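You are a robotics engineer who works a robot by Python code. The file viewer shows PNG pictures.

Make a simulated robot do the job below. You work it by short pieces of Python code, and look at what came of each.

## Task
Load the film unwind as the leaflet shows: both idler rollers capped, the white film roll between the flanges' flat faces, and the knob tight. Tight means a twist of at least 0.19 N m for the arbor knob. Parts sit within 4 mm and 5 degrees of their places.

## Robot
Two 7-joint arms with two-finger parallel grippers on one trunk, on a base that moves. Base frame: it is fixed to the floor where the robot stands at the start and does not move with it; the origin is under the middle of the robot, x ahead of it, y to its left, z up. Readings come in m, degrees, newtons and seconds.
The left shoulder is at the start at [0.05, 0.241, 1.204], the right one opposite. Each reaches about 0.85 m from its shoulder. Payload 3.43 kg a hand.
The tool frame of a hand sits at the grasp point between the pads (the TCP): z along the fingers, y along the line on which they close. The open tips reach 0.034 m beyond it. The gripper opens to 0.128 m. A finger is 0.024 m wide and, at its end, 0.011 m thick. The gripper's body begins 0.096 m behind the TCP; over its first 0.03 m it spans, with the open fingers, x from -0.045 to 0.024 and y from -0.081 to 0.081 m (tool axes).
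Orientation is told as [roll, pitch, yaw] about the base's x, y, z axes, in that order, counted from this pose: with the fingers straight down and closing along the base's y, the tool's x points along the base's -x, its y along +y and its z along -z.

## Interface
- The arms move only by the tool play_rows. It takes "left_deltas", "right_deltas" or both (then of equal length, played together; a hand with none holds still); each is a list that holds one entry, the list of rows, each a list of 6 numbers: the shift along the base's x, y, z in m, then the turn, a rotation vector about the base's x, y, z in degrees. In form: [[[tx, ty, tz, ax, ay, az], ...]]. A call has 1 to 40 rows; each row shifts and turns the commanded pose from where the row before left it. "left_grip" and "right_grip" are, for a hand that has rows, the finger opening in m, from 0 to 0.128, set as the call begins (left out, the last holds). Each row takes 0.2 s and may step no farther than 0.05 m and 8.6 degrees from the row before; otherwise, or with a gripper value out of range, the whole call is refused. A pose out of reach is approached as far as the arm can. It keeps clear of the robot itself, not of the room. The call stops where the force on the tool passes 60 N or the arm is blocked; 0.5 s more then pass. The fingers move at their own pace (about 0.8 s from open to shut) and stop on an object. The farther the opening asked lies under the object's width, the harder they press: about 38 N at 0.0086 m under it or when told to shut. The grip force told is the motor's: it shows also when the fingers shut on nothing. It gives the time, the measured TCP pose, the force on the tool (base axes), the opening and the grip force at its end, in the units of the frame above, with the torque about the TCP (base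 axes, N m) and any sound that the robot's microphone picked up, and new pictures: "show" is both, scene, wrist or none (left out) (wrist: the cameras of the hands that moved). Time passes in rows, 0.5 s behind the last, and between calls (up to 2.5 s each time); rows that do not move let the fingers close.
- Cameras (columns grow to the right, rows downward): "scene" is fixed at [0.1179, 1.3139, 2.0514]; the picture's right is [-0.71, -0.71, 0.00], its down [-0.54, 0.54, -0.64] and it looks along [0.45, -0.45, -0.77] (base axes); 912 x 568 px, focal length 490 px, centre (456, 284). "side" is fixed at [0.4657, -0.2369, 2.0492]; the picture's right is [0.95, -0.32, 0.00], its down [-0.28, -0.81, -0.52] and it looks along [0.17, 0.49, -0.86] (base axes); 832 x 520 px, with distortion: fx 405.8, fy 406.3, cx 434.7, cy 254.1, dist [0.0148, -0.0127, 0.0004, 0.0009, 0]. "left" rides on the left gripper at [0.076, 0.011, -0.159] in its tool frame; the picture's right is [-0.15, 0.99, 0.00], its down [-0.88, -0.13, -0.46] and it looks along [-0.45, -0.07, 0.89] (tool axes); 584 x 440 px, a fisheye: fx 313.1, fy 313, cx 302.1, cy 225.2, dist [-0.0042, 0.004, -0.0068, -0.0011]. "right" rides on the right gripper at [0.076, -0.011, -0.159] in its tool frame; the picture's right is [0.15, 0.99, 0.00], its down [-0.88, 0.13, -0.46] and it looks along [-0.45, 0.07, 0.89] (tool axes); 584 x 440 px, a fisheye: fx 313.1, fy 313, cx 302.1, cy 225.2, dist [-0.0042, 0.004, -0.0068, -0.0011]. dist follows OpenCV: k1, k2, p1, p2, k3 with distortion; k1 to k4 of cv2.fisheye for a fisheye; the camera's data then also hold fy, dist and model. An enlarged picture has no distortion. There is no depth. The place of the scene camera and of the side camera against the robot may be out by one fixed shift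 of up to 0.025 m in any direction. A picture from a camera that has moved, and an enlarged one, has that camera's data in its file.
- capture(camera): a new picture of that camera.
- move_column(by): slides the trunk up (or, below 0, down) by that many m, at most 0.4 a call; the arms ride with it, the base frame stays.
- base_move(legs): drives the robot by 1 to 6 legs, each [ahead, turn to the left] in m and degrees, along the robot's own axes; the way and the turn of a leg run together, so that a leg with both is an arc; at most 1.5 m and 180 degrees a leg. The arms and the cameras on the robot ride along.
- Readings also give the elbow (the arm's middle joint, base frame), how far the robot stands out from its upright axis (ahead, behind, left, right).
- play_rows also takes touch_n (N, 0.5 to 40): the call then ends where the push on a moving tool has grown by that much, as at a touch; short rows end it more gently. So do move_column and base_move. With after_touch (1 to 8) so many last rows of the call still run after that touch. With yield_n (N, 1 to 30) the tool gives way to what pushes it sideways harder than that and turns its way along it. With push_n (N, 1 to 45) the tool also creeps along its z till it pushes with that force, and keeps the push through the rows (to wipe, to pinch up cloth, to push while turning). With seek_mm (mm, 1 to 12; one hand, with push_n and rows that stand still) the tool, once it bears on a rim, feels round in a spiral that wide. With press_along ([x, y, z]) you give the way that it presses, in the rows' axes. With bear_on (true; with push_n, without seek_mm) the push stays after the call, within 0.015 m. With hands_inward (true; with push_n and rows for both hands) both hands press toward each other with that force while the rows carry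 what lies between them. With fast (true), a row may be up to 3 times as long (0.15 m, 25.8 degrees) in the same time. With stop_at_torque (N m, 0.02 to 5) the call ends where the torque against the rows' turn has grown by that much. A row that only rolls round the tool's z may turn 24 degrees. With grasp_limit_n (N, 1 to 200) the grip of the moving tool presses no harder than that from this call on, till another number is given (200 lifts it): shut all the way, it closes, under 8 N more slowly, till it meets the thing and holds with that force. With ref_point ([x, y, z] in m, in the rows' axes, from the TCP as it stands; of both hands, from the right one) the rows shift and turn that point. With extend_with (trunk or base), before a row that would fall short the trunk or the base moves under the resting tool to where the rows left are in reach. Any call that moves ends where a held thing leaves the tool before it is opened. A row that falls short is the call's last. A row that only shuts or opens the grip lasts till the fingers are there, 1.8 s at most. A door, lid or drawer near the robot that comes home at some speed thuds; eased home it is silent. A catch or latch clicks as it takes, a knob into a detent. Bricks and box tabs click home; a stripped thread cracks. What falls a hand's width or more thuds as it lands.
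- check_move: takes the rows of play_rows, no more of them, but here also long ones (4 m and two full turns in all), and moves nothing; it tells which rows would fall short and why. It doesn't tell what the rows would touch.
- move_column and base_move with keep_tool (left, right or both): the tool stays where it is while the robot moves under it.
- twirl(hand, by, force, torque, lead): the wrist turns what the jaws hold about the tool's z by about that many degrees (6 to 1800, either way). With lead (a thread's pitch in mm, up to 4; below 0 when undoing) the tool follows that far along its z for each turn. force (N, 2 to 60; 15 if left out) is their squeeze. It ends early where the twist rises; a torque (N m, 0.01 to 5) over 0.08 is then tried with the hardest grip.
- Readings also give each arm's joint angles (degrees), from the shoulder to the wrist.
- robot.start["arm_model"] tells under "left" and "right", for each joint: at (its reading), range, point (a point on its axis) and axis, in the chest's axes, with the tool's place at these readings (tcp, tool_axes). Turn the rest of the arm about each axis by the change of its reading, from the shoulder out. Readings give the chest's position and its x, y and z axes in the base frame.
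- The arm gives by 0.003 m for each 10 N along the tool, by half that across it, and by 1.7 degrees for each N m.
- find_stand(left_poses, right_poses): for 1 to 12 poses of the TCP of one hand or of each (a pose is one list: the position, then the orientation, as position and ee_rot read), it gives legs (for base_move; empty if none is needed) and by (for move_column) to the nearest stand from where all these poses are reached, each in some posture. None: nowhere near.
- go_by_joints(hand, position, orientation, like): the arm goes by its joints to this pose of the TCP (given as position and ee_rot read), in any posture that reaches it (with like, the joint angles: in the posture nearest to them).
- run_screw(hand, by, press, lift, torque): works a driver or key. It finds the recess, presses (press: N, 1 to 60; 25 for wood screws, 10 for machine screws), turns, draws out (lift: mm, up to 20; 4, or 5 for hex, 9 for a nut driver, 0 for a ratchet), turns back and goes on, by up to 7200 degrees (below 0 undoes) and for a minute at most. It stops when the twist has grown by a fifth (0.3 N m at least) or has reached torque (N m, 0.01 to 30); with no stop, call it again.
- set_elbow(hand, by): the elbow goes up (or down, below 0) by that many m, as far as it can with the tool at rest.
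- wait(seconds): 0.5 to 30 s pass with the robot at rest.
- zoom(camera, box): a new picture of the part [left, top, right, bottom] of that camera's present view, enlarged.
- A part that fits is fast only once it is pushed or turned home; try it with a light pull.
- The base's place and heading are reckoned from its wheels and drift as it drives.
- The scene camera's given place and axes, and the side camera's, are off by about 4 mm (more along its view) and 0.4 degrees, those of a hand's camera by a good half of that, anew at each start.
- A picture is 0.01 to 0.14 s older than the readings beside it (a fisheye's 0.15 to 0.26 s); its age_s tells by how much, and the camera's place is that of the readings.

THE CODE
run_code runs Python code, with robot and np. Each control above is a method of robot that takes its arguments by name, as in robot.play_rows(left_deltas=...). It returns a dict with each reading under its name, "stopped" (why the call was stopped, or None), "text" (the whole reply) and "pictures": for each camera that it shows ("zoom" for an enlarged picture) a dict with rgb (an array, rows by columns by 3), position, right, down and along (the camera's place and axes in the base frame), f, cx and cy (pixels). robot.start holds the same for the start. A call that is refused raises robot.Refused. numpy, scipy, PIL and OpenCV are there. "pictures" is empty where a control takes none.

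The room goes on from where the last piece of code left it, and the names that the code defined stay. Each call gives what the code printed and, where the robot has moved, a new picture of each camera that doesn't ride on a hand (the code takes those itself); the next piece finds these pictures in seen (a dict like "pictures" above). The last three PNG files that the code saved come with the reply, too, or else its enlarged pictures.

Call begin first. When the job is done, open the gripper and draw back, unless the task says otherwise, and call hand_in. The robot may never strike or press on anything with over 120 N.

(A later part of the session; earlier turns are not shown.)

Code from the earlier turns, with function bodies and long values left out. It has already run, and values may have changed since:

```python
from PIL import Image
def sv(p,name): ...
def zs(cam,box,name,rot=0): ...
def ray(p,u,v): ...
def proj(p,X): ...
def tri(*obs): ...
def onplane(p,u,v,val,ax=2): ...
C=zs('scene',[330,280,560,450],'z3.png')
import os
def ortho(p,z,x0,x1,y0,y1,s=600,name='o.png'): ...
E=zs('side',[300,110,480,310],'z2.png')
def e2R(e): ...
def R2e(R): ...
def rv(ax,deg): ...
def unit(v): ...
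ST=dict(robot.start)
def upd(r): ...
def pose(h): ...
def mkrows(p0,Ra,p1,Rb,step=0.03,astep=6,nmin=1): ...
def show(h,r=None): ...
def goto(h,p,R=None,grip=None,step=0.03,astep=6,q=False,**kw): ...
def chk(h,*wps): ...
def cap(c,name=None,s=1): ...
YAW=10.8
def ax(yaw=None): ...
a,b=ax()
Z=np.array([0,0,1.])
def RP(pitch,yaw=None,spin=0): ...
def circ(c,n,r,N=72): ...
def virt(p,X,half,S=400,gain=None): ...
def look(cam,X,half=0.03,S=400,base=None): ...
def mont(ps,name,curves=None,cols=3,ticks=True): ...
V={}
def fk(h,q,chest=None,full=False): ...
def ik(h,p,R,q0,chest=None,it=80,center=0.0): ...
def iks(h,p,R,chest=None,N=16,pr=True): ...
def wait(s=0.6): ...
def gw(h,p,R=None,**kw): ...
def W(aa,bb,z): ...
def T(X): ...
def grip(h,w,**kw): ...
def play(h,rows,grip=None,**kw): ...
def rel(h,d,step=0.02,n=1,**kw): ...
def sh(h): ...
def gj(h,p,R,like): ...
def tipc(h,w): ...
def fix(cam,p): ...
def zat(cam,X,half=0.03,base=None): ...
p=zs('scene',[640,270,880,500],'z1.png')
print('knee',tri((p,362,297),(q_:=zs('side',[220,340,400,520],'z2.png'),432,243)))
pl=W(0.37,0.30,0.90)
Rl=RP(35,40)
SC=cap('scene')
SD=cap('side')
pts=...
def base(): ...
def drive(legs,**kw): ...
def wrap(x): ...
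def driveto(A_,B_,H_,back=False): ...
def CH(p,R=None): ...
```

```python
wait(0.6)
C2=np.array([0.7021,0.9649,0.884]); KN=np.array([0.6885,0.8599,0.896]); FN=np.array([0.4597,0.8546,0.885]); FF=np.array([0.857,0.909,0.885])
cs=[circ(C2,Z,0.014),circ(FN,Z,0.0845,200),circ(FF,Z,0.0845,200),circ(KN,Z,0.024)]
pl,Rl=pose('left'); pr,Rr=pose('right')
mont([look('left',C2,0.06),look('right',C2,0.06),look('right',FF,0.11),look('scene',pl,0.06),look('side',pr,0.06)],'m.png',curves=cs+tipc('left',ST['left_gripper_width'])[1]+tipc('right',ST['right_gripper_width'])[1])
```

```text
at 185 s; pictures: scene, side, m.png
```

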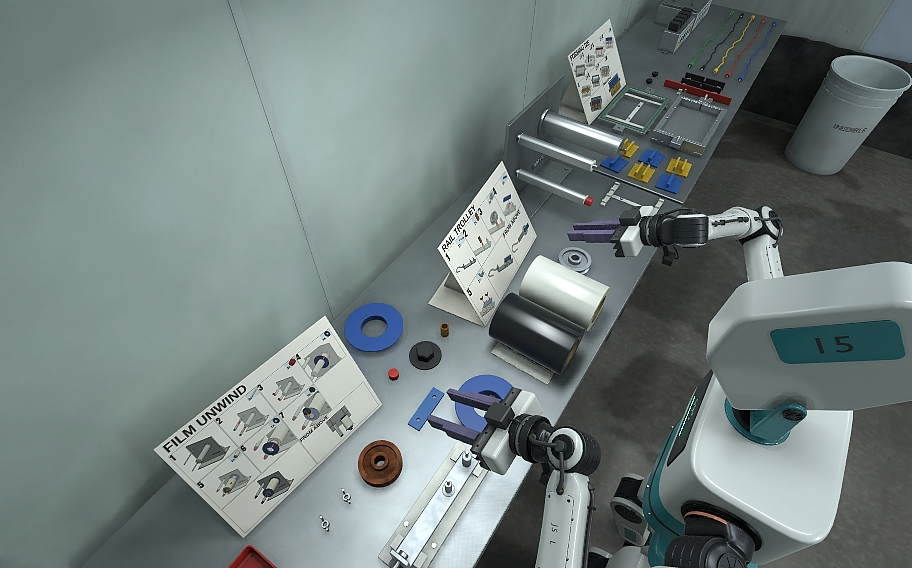

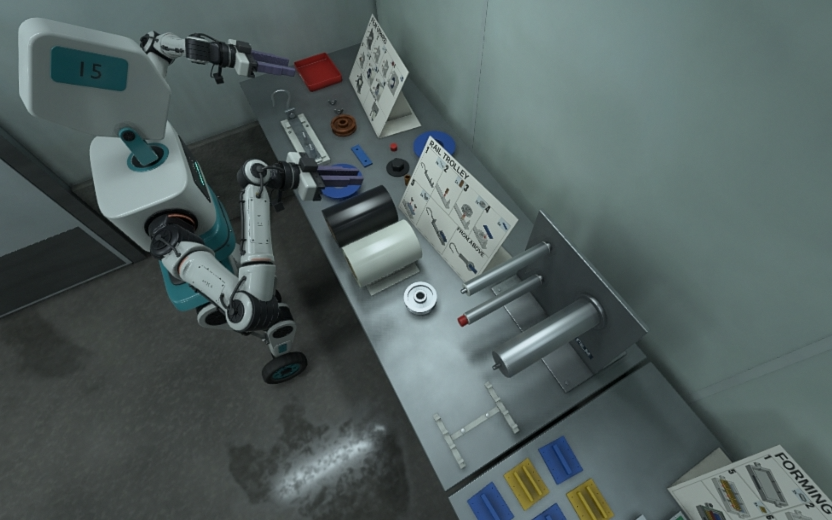

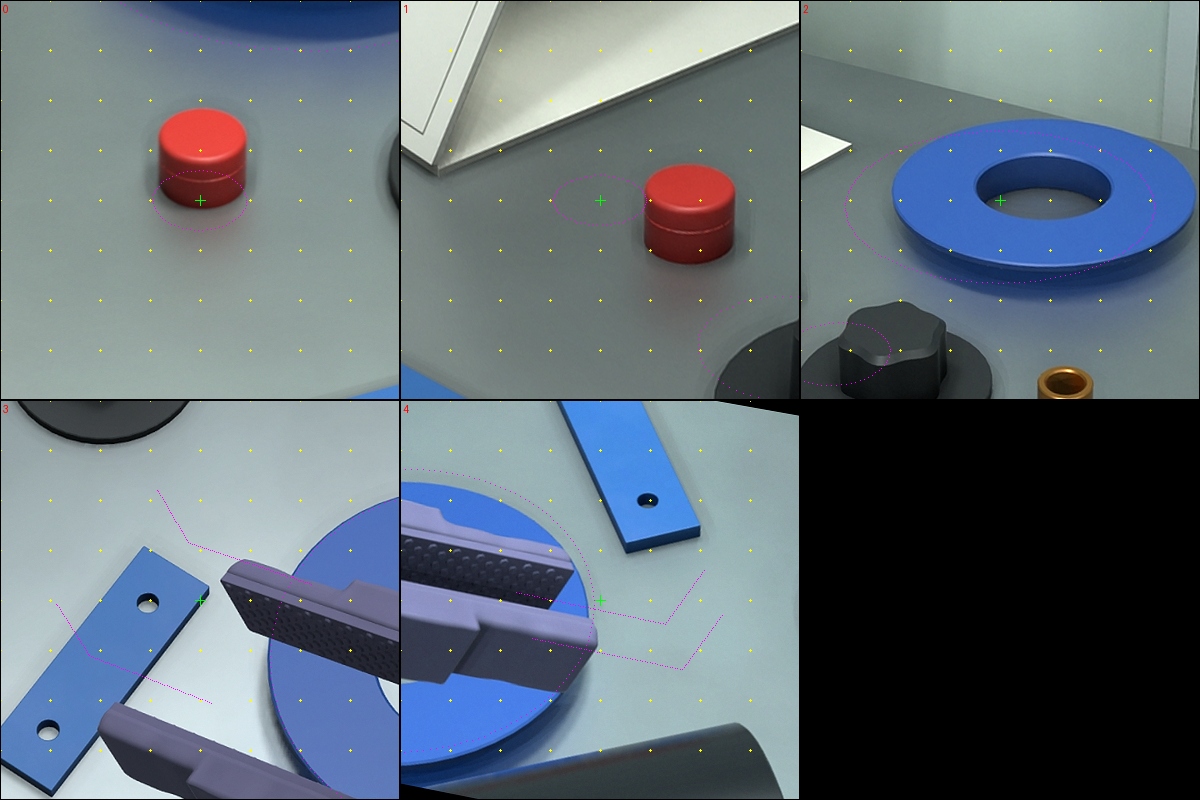

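```python
from scipy.optimize import least_squares
ODO=np.zeros(3)   # world -> odometry frame: dx,dy,dtheta(deg) about the origin
def O(X): return rv([0,0,1],ODO[2])@np.array(X,float)+np.array([ODO[0],ODO[1],0])
def Oi(X): return rv([0,0,1],-ODO[2])@(np.array(X,float)-np.array([ODO[0],ODO[1],0]))
def tbase():
    x,y,h=ST['robot x, y, heading']; X=T(Oi([x,y,0])); return np.array([X[0],X[1],h-ODO[2]-YAW])
def locate(obs):
    global ODO
    def f(v):
        out=[]
        for X,p,u,w in obs:
            o,d=ray(p,u,w); Y=rv([0,0,1],v[2])@X+np.array([v[0],v[1],0]); out+=list(np.cross(Y-o,d))
        return out
    s=least_squares(f,ODO); ODO=s.x; print('ODO',ODO,'res mm',(np.linalg.norm(s.fun.reshape(-1,3),axis=1)*1000).round(1),'true base',tbase())
L=[look('left',C2,0.06),look('right',C2,0.06),look('right',FF,0.11)]
locate([(C2,L[0],203,134),(C2,L[1],290,187),(FF,L[2],244,186)])
```

```text
ODO [ 0.0161  0.0041 -0.803 ] res mm [1.8 2.6 0.3] true base [0.0845 0.6875 0.503 ]
at 185 s; pictures: 362_zoom.png, 364_zoom.png, 366_zoom.png
```

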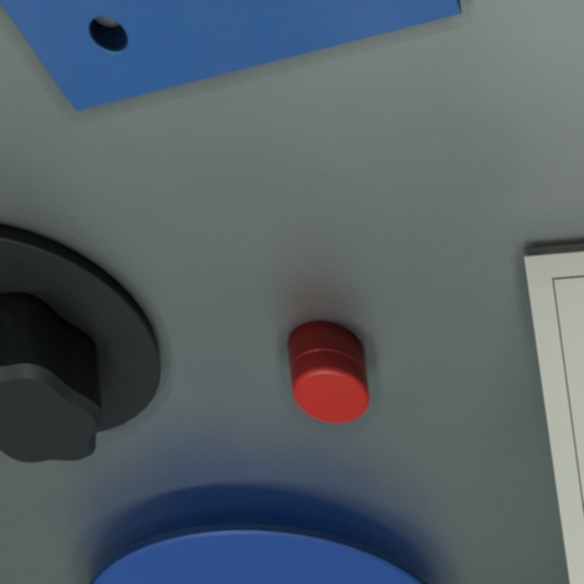

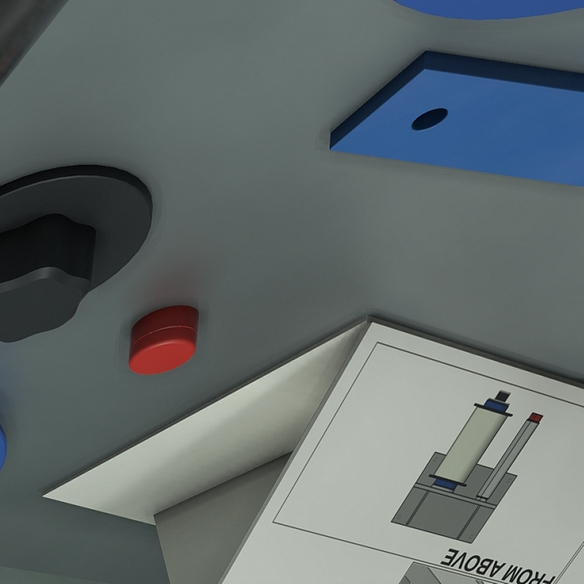

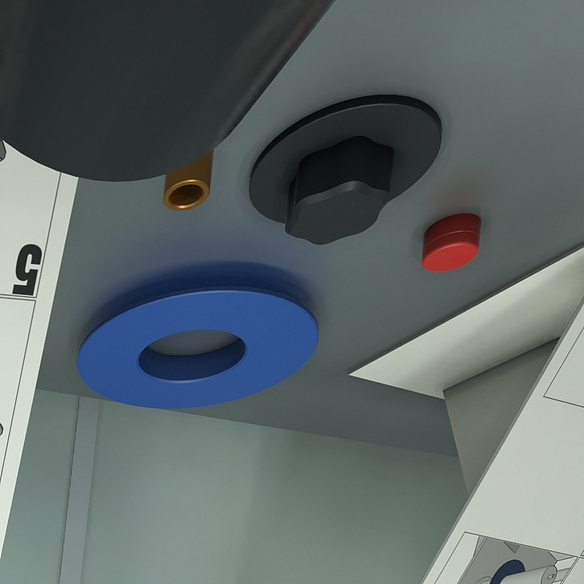

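```python
drive([[0.172,0]],touch_n=10); print(tbase())
wait(0.6)
c2=O(C2); c2[2]=0.903
for yw in (10,-20,-45):
    chk('left',(c2+0.2*Z-0.1*a,RP(30,yw)),(c2+0.07*Z,RP(0,yw)),(c2,RP(0,yw)))
```

```text
> stands out: [0.535, 0.28, 0.58, 0.59]
  > stops so far: 1
  > stopped in leg 1: the robot was blocked (the scanner: something stands in the base's way); the commanded pose is now the measured one
base a,b,hd [ 0.2325  0.6868 -0.4   ] stop stopped in leg 1: the robot was blocked (the scanner: something stands in the base's way); the commanded pose is now the measured one
[0.2063 0.6887 0.403 ]
7 rows: left hand would fall short: row 6, 7 (row 6: the arm is stretched; short by 0.014 m and 3.0 degrees; no clear posture reaches the last pose from here; it does with the base 0.1 m ahead and 0.0 to the left; it does with the tool turned by [5.0, -30.0, 0.0] degrees about the base axes; with extend_with the robot looks for a place from which the rows are in reach)
7 rows: left hand would fall short: row 6, 7 (row 6: the arm is stretched; short by 0.014 m and 3.0 degrees; no clear posture reaches the last pose from here; it does with the base 0.1 m ahead and 0.0 to the left; it does with the tool turned by [13.0, -27.0, 0.0] degrees about the base axes; with extend_with the robot looks for a place from which the rows are in reach)
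9 rows: left hand would fall short: row 8, 9 (row 8: the arm is stretched; short by 0.015 m and 3.0 degrees; no clear posture reaches the last pose from here; it does with the base 0.1 m ahead and 0.0 to the left; it does with the tool turned by [21.0, -21.0, 0.0] degrees about the base axes; with extend_with the robot looks for a place from which the rows are in reach)
at 192 s; pictures: scene, side
```

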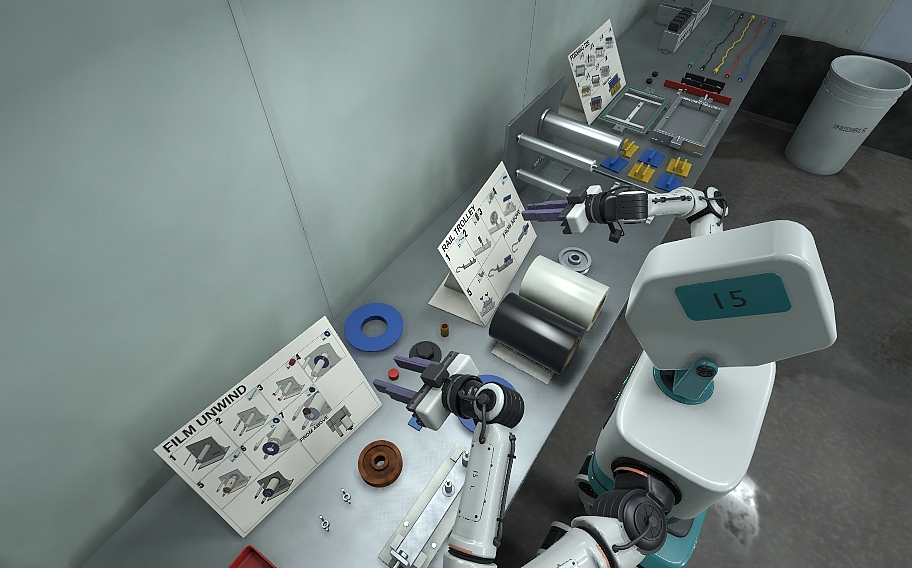

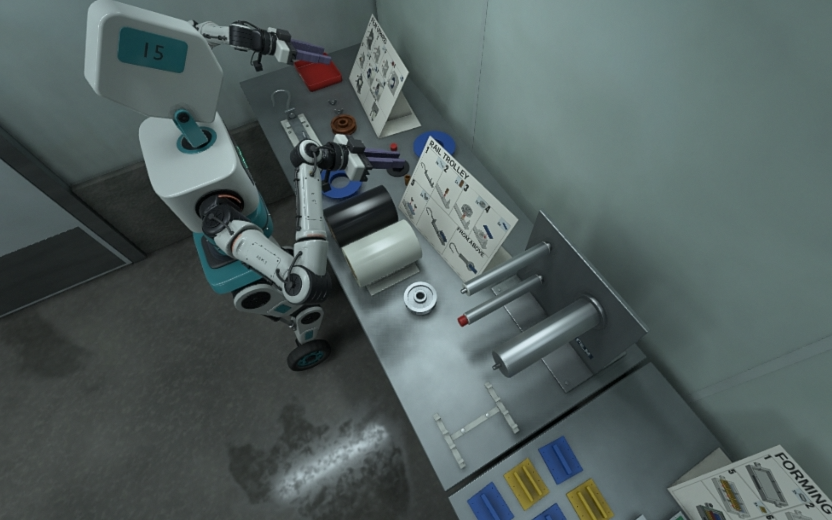

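```python
drive([[0,-15]]); print(tbase())
wait(0.6)
for yw in (10,-20,-45):
    chk('left',(c2+0.2*Z-0.1*a,RP(30,yw)),(c2+0.07*Z,RP(0,yw)),(c2,RP(0,yw)))
```

```text
> stands out: [0.535, 0.28, 0.581, 0.59]
  > stops so far: 1
base a,b,hd [  0.2314   0.6888 -14.8   ] stop None
[  0.2051   0.6908 -13.997 ]
7 rows: every row is in reach
7 rows: every row is in reach
8 rows: every row is in reach
at 194 s; pictures: scene, side
```

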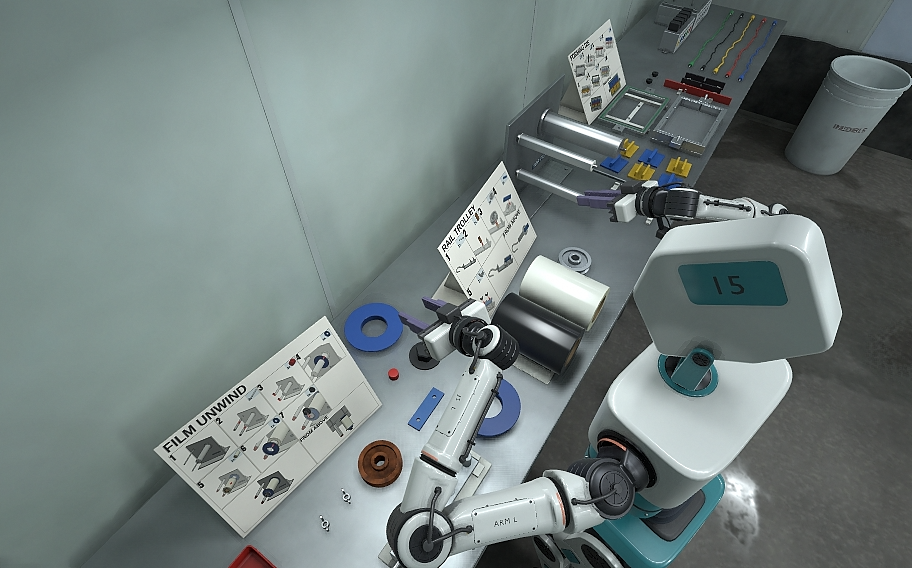

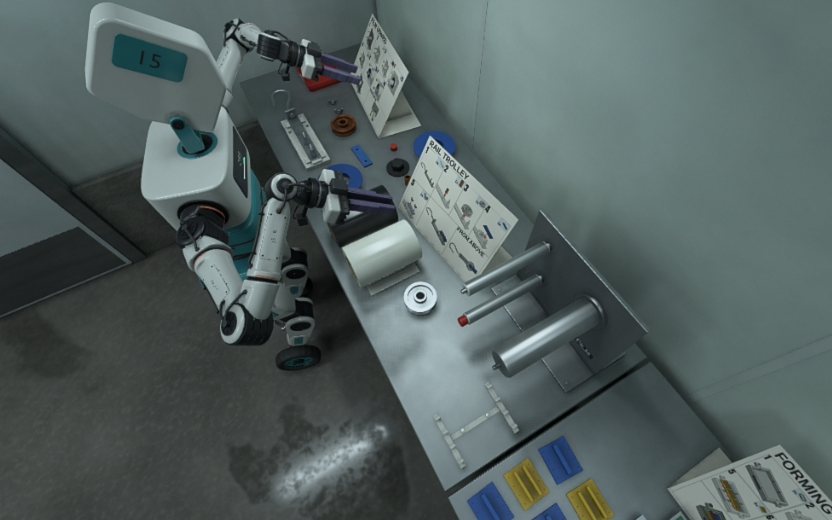

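```python
chk('left',(c2+0.15*Z-0.1*a-0.02*b,RP(25,20)),(c2+0.07*Z,RP(0,45)),(c2,RP(0,45)))
gw('left',c2+0.15*Z-0.1*a-0.02*b,RP(25,20),grip=0.045)
V['k1']=[look('left',O(C2),0.04),look('left',O(KN),0.06),look('left',O(FF),0.11)]
gw('left',c2+0.07*Z,RP(0,45))
V['k2']=[look('left',O(C2),0.04),look('left',O(KN),0.06)]
mont(V['k1']+V['k2'],'m.png')
```

```text
7 rows: every row is in reach
  > stops so far: 1
left t=196 p [0.6384 0.9207 1.0543] e [0.0, -25.2, 20.0] F [0.5, 0.3, -0.6] T [-0.01, 0.01, 0.02] w 0.0446 g 0.0 stop None
   err mm [1.2 0.  1.3] J [99.9, 47.3, -90.5, 108.7, 73.4, -92.1, 84.4]
  > stops so far: 1
left t=199 p [0.731  0.9602 0.9728] e [0.1, -0.1, 44.8] F [0.0, -0.6, -0.4] T [-0.01, 0.0, 0.0] w 0.0446 g 0.1 stop None
   err mm [-0.6  1.1 -0.2] J [89.4, 30.7, -87.4, 52.7, 88.0, -91.6, 70.9]
at 199 s; pictures: scene, side, m.png
```

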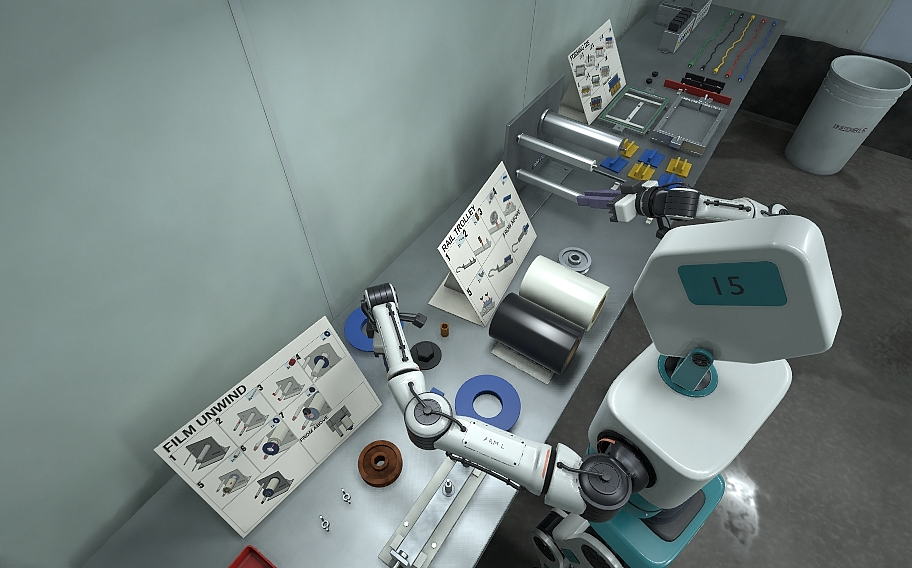

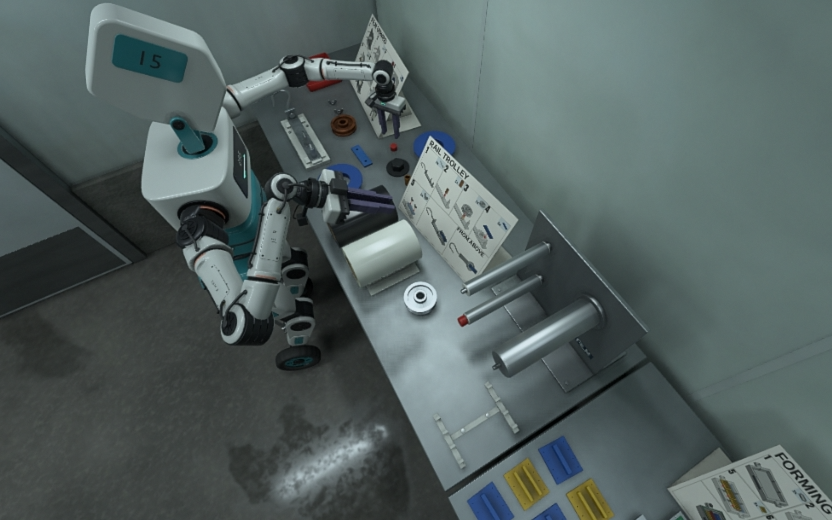

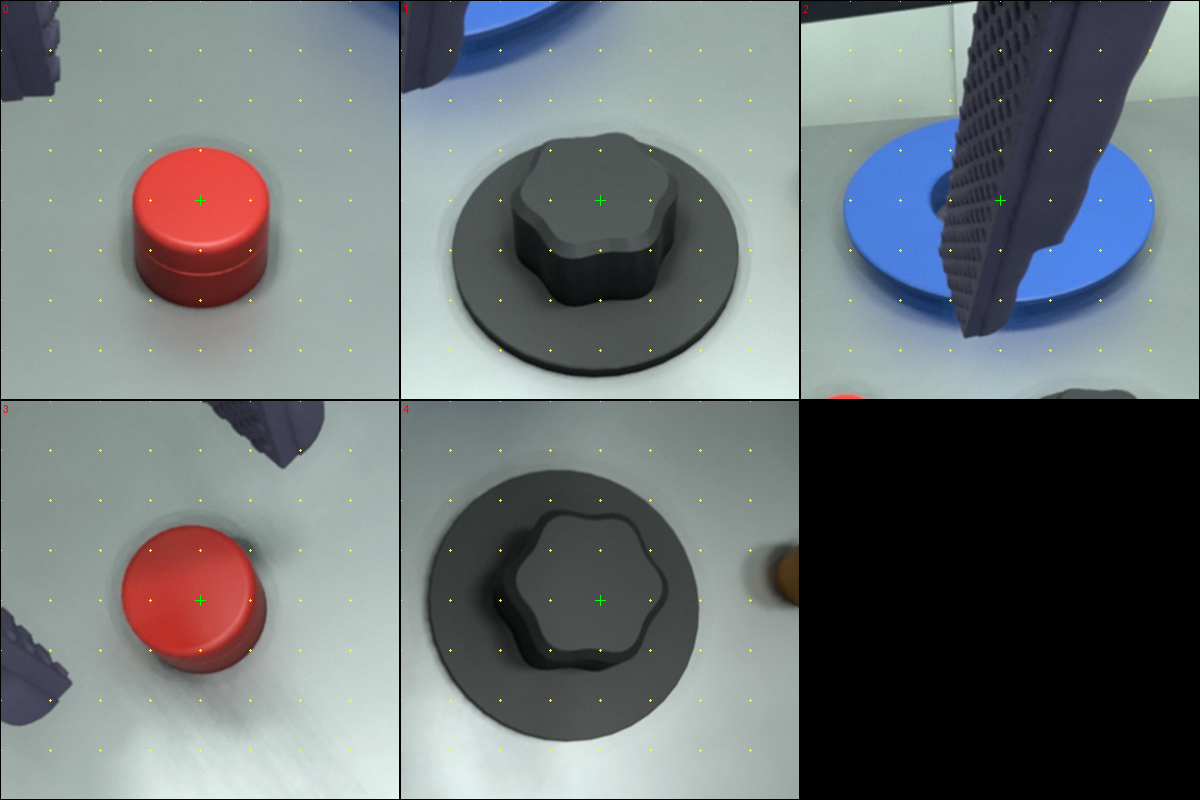

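```python
_p=play
def play(h,rows,grip=None,**kw):
    aa={h+'_deltas':[rows]}
    if grip is not None: aa[h+'_grip']=float(grip)
    r=upd(robot.play_rows(**aa,**kw)); 
    for l in r['text'].split('\n'):
        if 'joints allow a turn' not in l and not any(l.startswith(s) for s in('left_','right_','clock','trunk travel','robot x','stands out','chest','stops so far')): print('  >',l[:200])
    return r
X,e=tri((V['k1'][0],201,198),(V['k2'][0],189,191)); print('cap',X,e)
Kt,e=tri((V['k1'][1],197,186),(V['k2'][1],190,183)); print('knob top',Kt,e)
Kd,e=tri((V['k1'][1],196,250),(V['k2'][1],164,205)); print('knob disc',Kd,e)
print('disc dia',np.linalg.norm(onplane(V['k2'][1],29,200,Kd[2])-onplane(V['k2'][1],299,205,Kd[2])),'star',np.linalg.norm(onplane(V['k2'][1],108,185,Kt[2]-0.002)-onplane(V['k2'][1],268,188,Kt[2]-0.002)))
X=onplane(V['k2'][0],189,191,0.883); print(X)
c2=np.array([X[0],X[1],0.9025])
r=goto('left',c2,RP(0,45),step=0.005,touch_n=4); wait(0.6); sh('left')
p,R=pose('left'); cs=[circ(p+R@np.array([0,0,0.019]),R[:,2],0.014)]
mont([look('left',X,0.03)],'m.png',curves=cs)
```

```text
cap [0.7345 0.9608 0.8812] [0.001 0.001]
knob top [0.7223 0.8557 0.895 ] [0.0014 0.0014]
knob disc [0.7217 0.8565 0.8627] [0.0018 0.0018]
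disc dia 0.09346483559556204 star 0.050059720068787214
[0.7339 0.9615 0.883 ]
left t=202 p [0.7324 0.962  0.9021] e [0.0, 0.3, 45.1] F [-0.3, 0.1, 0.0] T [0.02, -0.01, -0.04] w 0.0446 g 0.1 stop None
   err mm [-1.5  0.5 -0.4] deg 0.3 J [84.0, 28.8, -91.7, 48.6, 89.3, -83.4, 69.1]
left abz [0.8997 0.8079 0.9022] e [0.0, 0.3, 45.1] Fabz [-0.3 -0.7 -0.4] Mabz [ 0.    0.01 -0.02] w 0.0446 g 0.1 stop: None
at 203 s; pictures: scene, side, m.png
```

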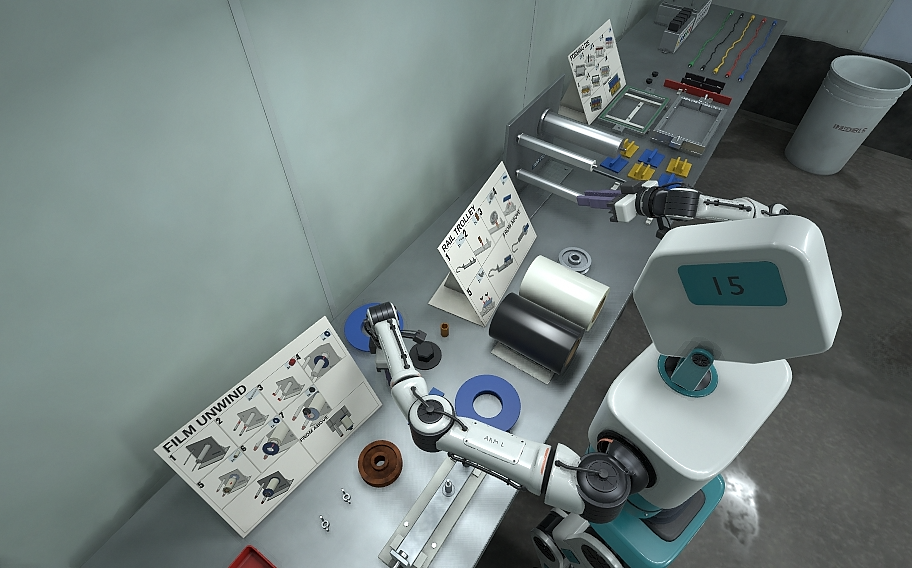

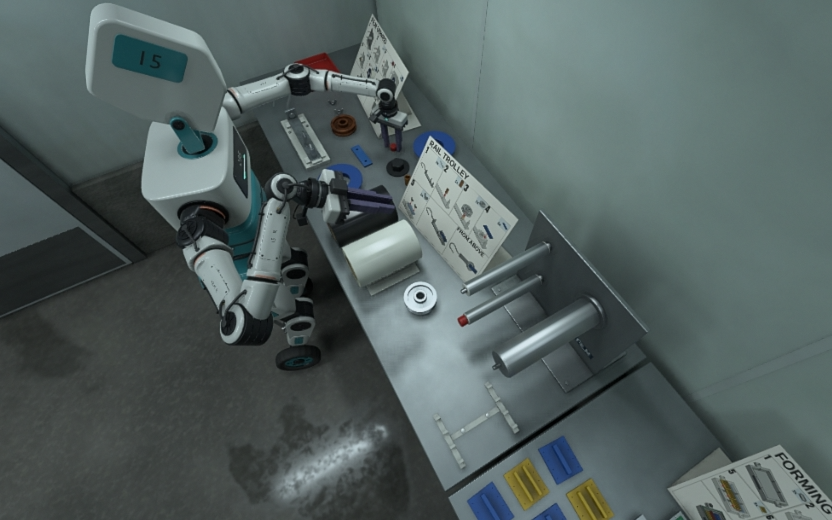

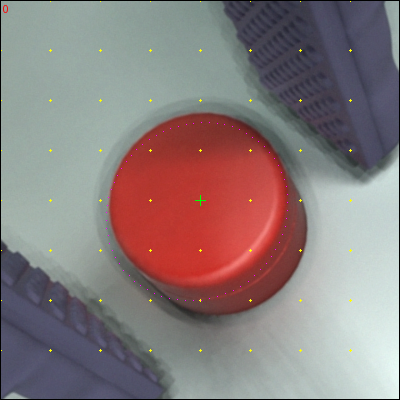

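```python
rel('left',[0.001,0.0005,0])
grip('left',0.0); wait(0.5); sh('left')
rel('left',0.07*Z,step=0.012)
goto('left',c2+0.17*Z-0.1*a-0.02*b,RP(25,20),q=True)
gw('left',*CH([0.50,0.26,1.25],RP(60,0)))
drive([[0,32]]); print(tbase()); wait(0.6)
mont([look('left',pose('left')[0]+pose('left')[1][:,2]*0.03,0.03),look('right',O(FF),0.11),look('right',O(KN),0.06)],'m.png')
```

```text
left t=204 p [0.7334 0.9624 0.9011] e [0.0, 0.3, 45.1] F [-0.1, 0.7, 0.1] T [-0.01, 0.01, -0.01] w 0.0267 g 38.0 stop None
left abz [0.9008 0.808  0.9011] e [0.0, 0.3, 45.1] Fabz [ 0.2 -0.2  0. ] Mabz [ 0.01 -0.01 -0.01] w 0.0267 g 37.2 stop: None
left t=211 p [0.6144 0.9405 1.249 ] e [-0.1, -60.2, -3.5] F [-0.5, 1.0, 0.7] T [0.04, 0.02, -0.02] w 0.0267 g 38.5 stop None
   err mm [-0.5  0.1 -1. ] J [115.0, 66.3, -80.4, 130.1, 64.3, -82.1, 64.8]
  > stands out: [0.535, 0.28, 0.579, 0.59]
  > stops so far: 1
base a,b,hd [ 0.2285  0.6879 16.5   ] stop None
[ 0.2023  0.6897 17.303 ]
at 213 s; pictures: scene, side, m.png
```

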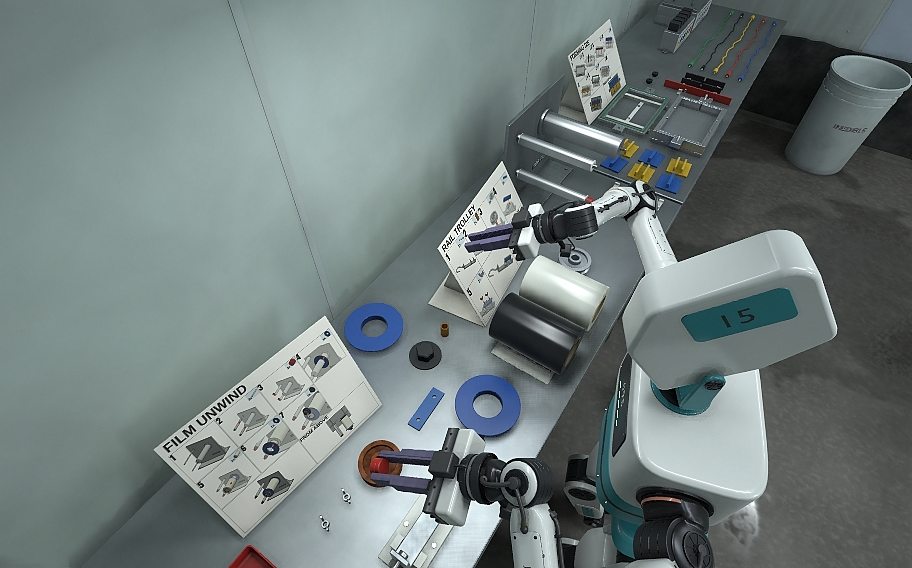

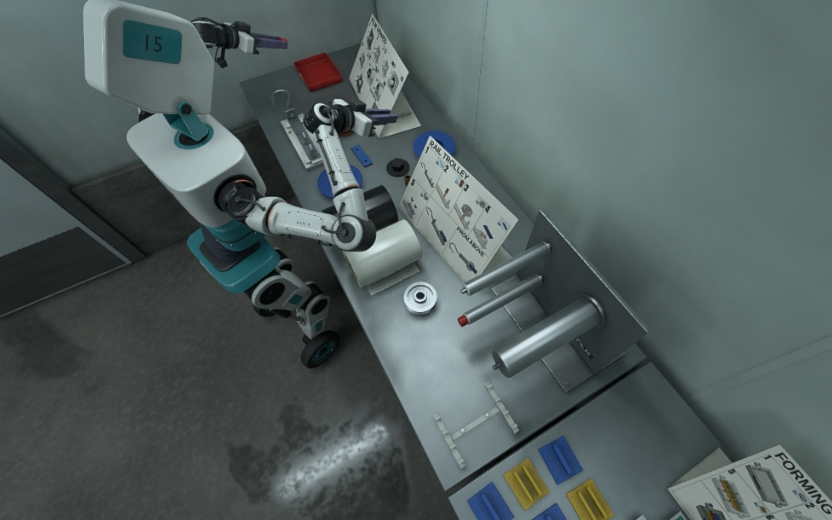

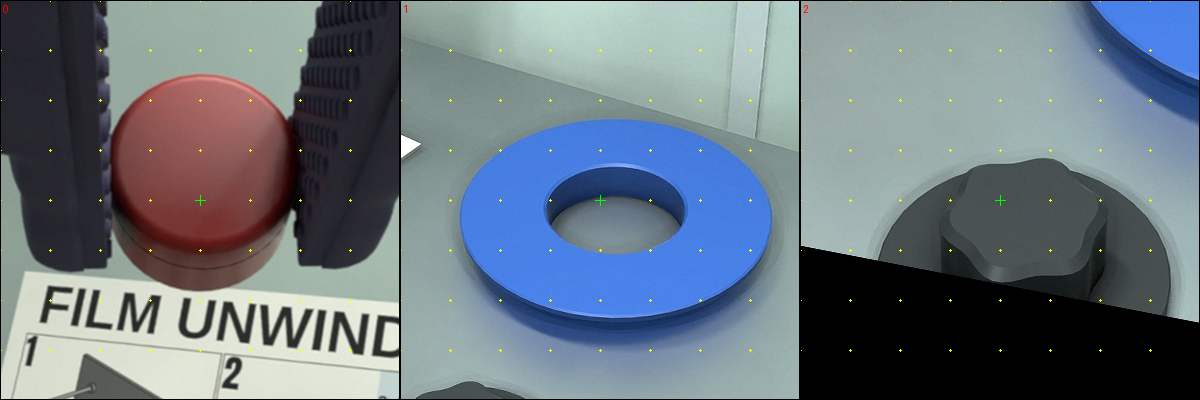

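```python
from scipy.ndimage import map_coordinates, gaussian_filter
def edges(p,pts,ctr,win=12,chan=None,sign=0):
    im=p['rgb'].astype(float); g=gaussian_filter(im,(1.0,1.0,0))
    uv=proj(p,pts); c=proj(p,ctr); tg=np.gradient(uv,axis=0); n=np.stack([tg[:,1],-tg[:,0]],1); n/=np.linalg.norm(n,axis=1)[:,None]
    n*=np.sign(((uv-c)*n).sum(1))[:,None]
    s=np.arange(-win,win+0.01,0.25); out=[]
    for q,nn in zip(uv,n):
        P_=q[None]+s[:,None]*nn[None]
        if P_.min()<2 or P_.max()>im.shape[0]-3: out.append(None); continue
        v=np.stack([map_coordinates(g[...,k],[P_[:,1]-0.5,P_[:,0]-0.5],order=1) for k in range(3)],1)
        v=v@np.array(chan) if chan is not None else v.mean(1)
        d=np.gradient(v); d=np.abs(d) if sign==0 else d*sign; i=np.argmax(d)
        out.append(P_[i] if d[i]>0.8 else None)
    return out
def fitc(views,c,n,r,fit_n=False,fit_r=False,wins=(25,10,5),chan=None,sign=0,masks=None,fixax=None):
    c=np.array(c,float); n=unit(n)
    for win in wins:
        obs=[]
        for j,p in enumerate(views):
            pts=circ(c,n,r,90); E_=edges(p,pts,c,win,chan,sign)
            for e_ in E_:
                if e_ is not None and (masks is None or masks[j] is None or masks[j](*e_)): obs.append(ray(p,*e_))
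        Oo=np.array([o for o,d in obs]); D=np.array([d for o,d in obs])
        e1=unit(np.cross(n,[0,0,1] if abs(n[2])<0.9 else [1,0,0])); e2=np.cross(n,e1)
        def un(v): return c+v[:3]-(0 if fixax is None else fixax*(v[:3]@fixax)),unit(n+(v[3]*e1+v[4]*e2)*fit_n),r+v[5]*fit_r
        def f(v):
            cc,nn,rr=un(v); t=((cc-Oo)@nn)/(D@nn); X=Oo+D*t[:,None]; rad=X-cc; rn=np.linalg.norm(rad,axis=1)
            tg=np.cross(nn,rad/rn[:,None]); m=np.cross(D,tg); m/=np.linalg.norm(m,axis=1)[:,None]
            return np.r_[(rn-rr)*np.abs((m*rad/rn[:,None]).sum(1)),v*1e-4]
        s=least_squares(f,np.zeros(6),loss='cauchy',f_scale=0.0005); c,n,r=un(s.x)
    print('fit c',c,'n',n,'r %.4f'%r,'med res mm %.2f'%(1000*np.median(np.abs(s.fun))),len(obs)); return c,n,r
V['f0']=look('right',O(FF),0.11,600)
psi=YAW+35; f_,u_=ax(psi); Rf=RP(40,psi)
ff=O(FF); gp=ff+0.060*u_
hov=gp-0.0204*Rf[:,2]
chk('right',(hov+0.2*Z-0.15*f_,RP(45,psi)),(hov+0.07*Z,Rf),(hov,Rf))
gw('right',hov+0.2*Z-0.15*f_,RP(35,psi),grip=0.075)
V['f1']=look('right',O(FF),0.11,600)
mont([V['f0'],V['f1']],'m.png')
```

```text
7 rows: every row is in reach
right t=217 p [0.7298 0.8279 1.1015] e [-0.3, -34.9, 45.7] F [0.3, -0.8, 1.1] T [0.0, 0.01, -0.01] w 0.0753 g 0.1 stop None
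   err mm [0.8 2.  0.9] J [94.1, 45.0, -79.5, 94.7, 75.3, -73.5, 32.8]
at 217 s; pictures: scene, side, m.png
```

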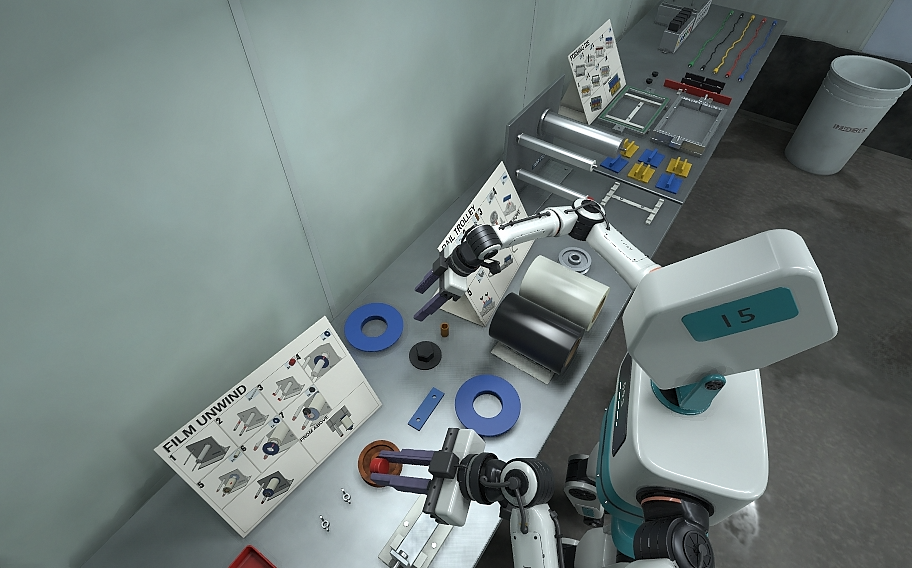

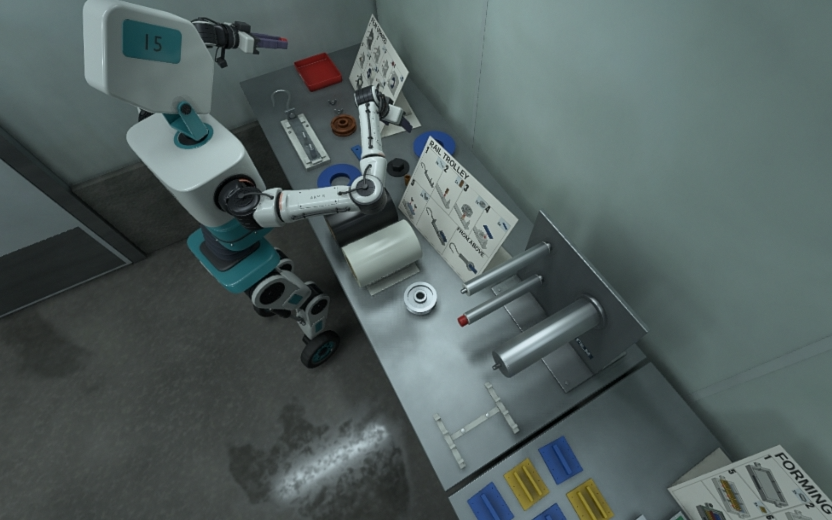

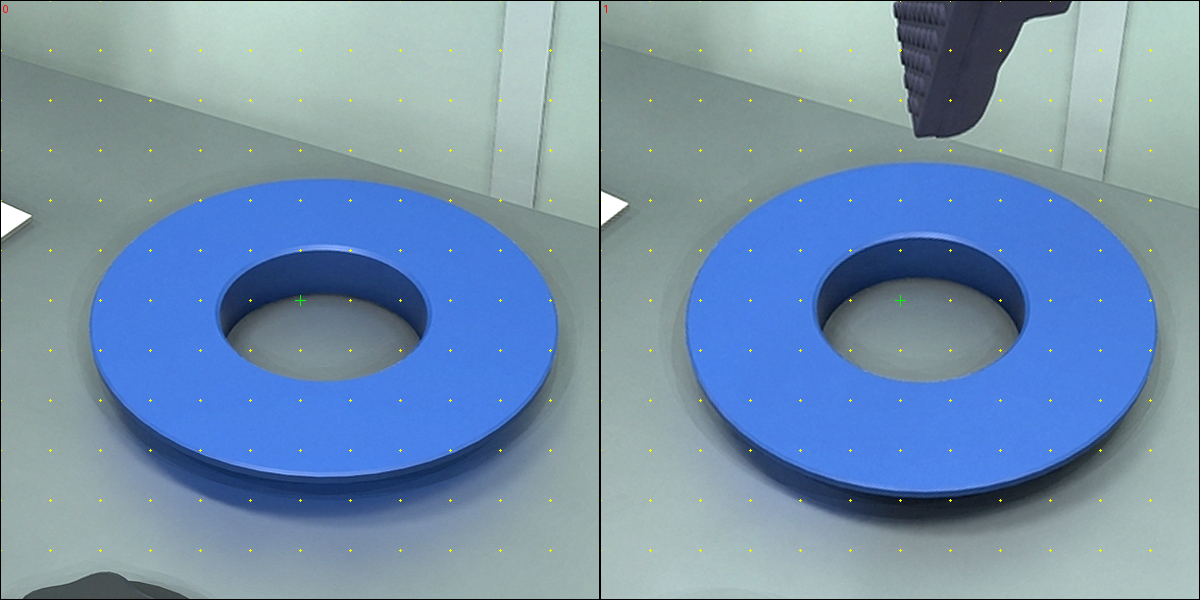

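```python
c0_=onplane(V['f1'],321,308,0.882); print(c0_)
cF,nF,rF=fitc([V['f0'],V['f1']],c0_,Z,0.085,fit_r=False,wins=(10,6),chan=[-0.5,0,0.5],sign=-1)
gw('right',hov+0.07*Z-0.10*f_-0.06*u_,RP(45,psi),grip=0.128)
V['f2']=look('right',cF,0.11,600)
cF,nF,rF=fitc([V['f0'],V['f1'],V['f2']],cF,Z,0.085,fit_r=True,wins=(10,5),chan=[-0.5,0,0.5],sign=-1)
cs=[circ(cF,Z,rF,200),circ(cF,Z,0.0395,100),circ(cF-0.022*Z,Z,0.038,100),circ(cF-0.004*Z,Z,rF,200)]
mont([V['f1'],V['f2']],'m.png',curves=cs,ticks=False)
```

```text
[0.8894 0.8941 0.882 ]
fit c [0.8882 0.892  0.8828] n [0. 0. 1.] r 0.0850 med res mm 0.31 180
right t=219 p [0.8073 0.8191 0.9695] e [0.0, -44.9, 45.9] F [-0.4, -0.1, 0.4] T [-0.03, -0.04, -0.02] w 0.1279 g 0.0 stop None
   err mm [ 0.4 -0.8 -1.1] J [77.8, 47.7, -83.7, 85.6, 63.0, -44.9, 27.6]
fit c [0.8862 0.8899 0.8871] n [0. 0. 1.] r 0.0848 med res mm 0.49 262
at 219 s; pictures: scene, side, m.png
```

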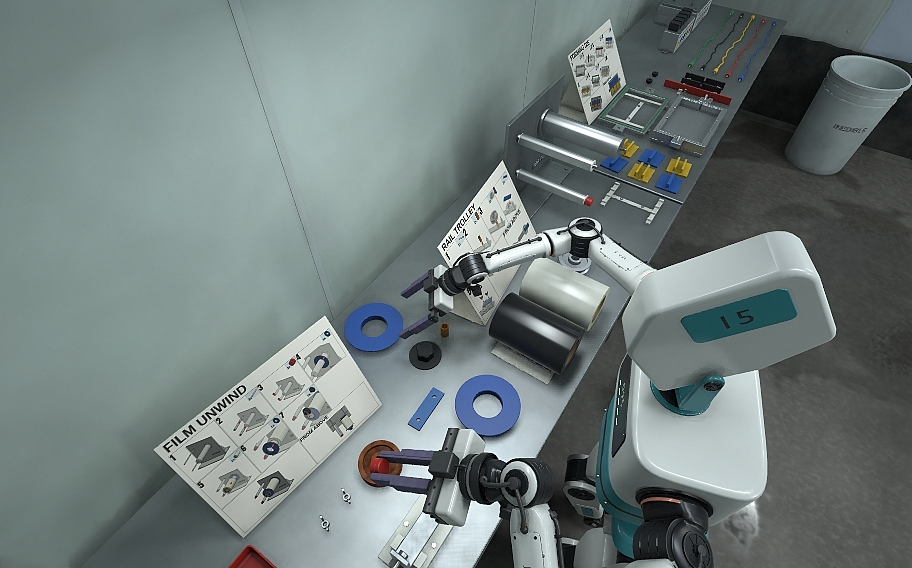

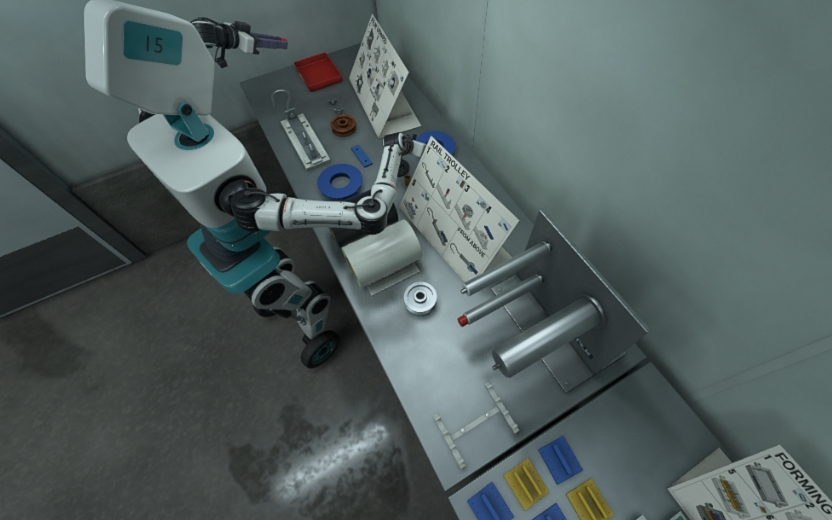

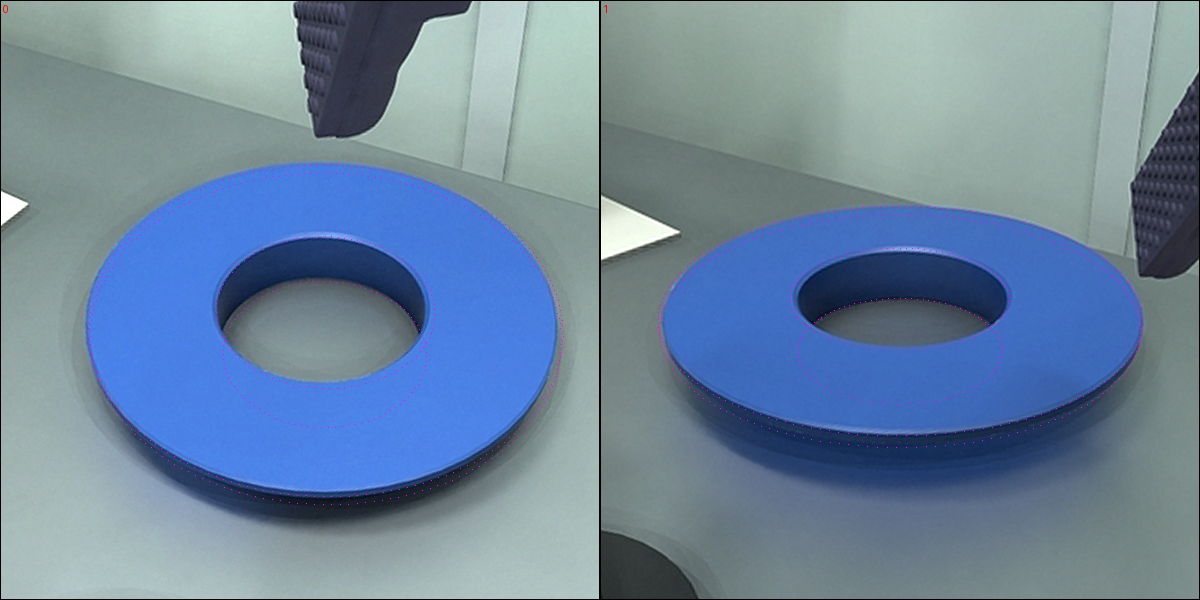

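```python
tl=36; Rf=RP(tl,psi); ztop=0.886
s_=(0.019-0.012*np.sin(np.radians(tl)))/np.cos(np.radians(tl))
gp=np.array([cF[0],cF[1],ztop])+0.060*u_-0.0015*f_
gF=gp-(0.034-s_)*Rf[:,2]
chk('right',(gF+0.05*Z,Rf),(gF,Rf))
gw('right',gF+0.035*Z,Rf,grip=0.075,step=0.02)
V['f3']=look('right',cF,0.11,600)
cF2,_,_=fitc([V['f3']],cF,Z,0.085,wins=(10,5),chan=[-0.5,0,0.5],sign=-1,fixax=Z)
mont([V['f3']],'m.png',curves=[circ(cF2,Z,0.085,200),circ(cF2,Z,0.0395)],ticks=False)
print(ST['right_elbow'])
```

```text
3 rows: every row is in reach
right t=221 p [0.8344 0.9219 0.9371] e [0.3, -36.3, 45.9] F [0.7, 0.0, 0.1] T [-0.01, 0.0, 0.01] w 0.0756 g 0.2 stop None
   err mm [ 0.1 -0.6  0.5] J [78.9, 19.8, -82.9, 48.7, 72.4, -49.8, 13.2]
fit c [0.8891 0.8912 0.8871] n [0. 0. 1.] r 0.0850 med res mm 0.20 70
[0.5541, 0.5856, 1.1535]
at 221 s; pictures: scene, side, m.png
```

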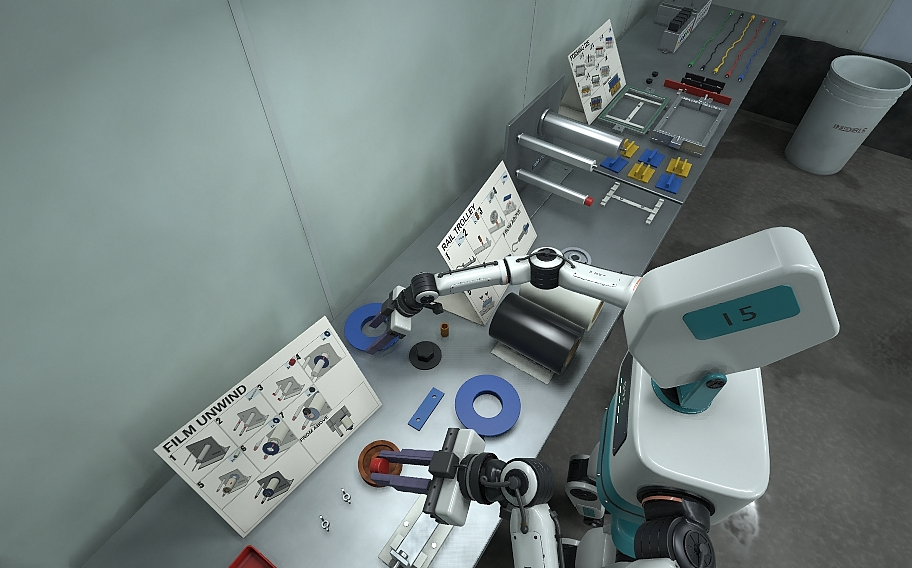

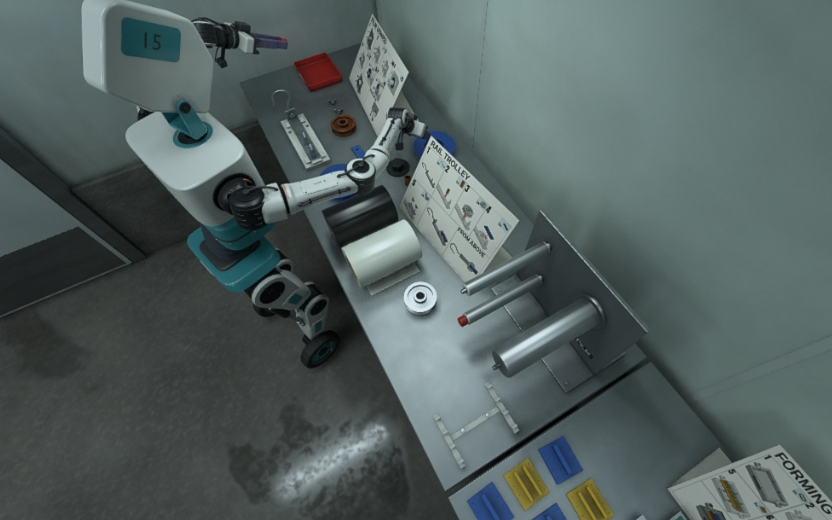

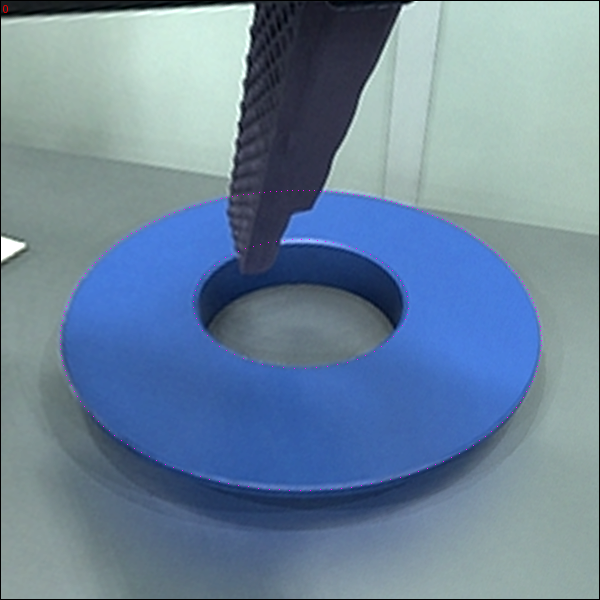

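```python
def cmp(p0,cam,box,name):
    p1=robot.zoom(camera=cam,box=box)['pictures']['zoom']
    g0=p0['rgb'].astype(float).mean(2); g1=p1['rgb'].astype(float).mean(2); g1*=np.median(g0)/np.median(g1)
    Image.fromarray(np.clip(np.stack([g0,g1,g1],2),0,255).astype(np.uint8)).save(name); return p1
cmp(C,'scene',[330,280,560,450],'z1.png'); cmp(E,'side',[300,110,480,310],'z2.png');
```

```text
at 221 s; pictures: z1.png, z2.png
```

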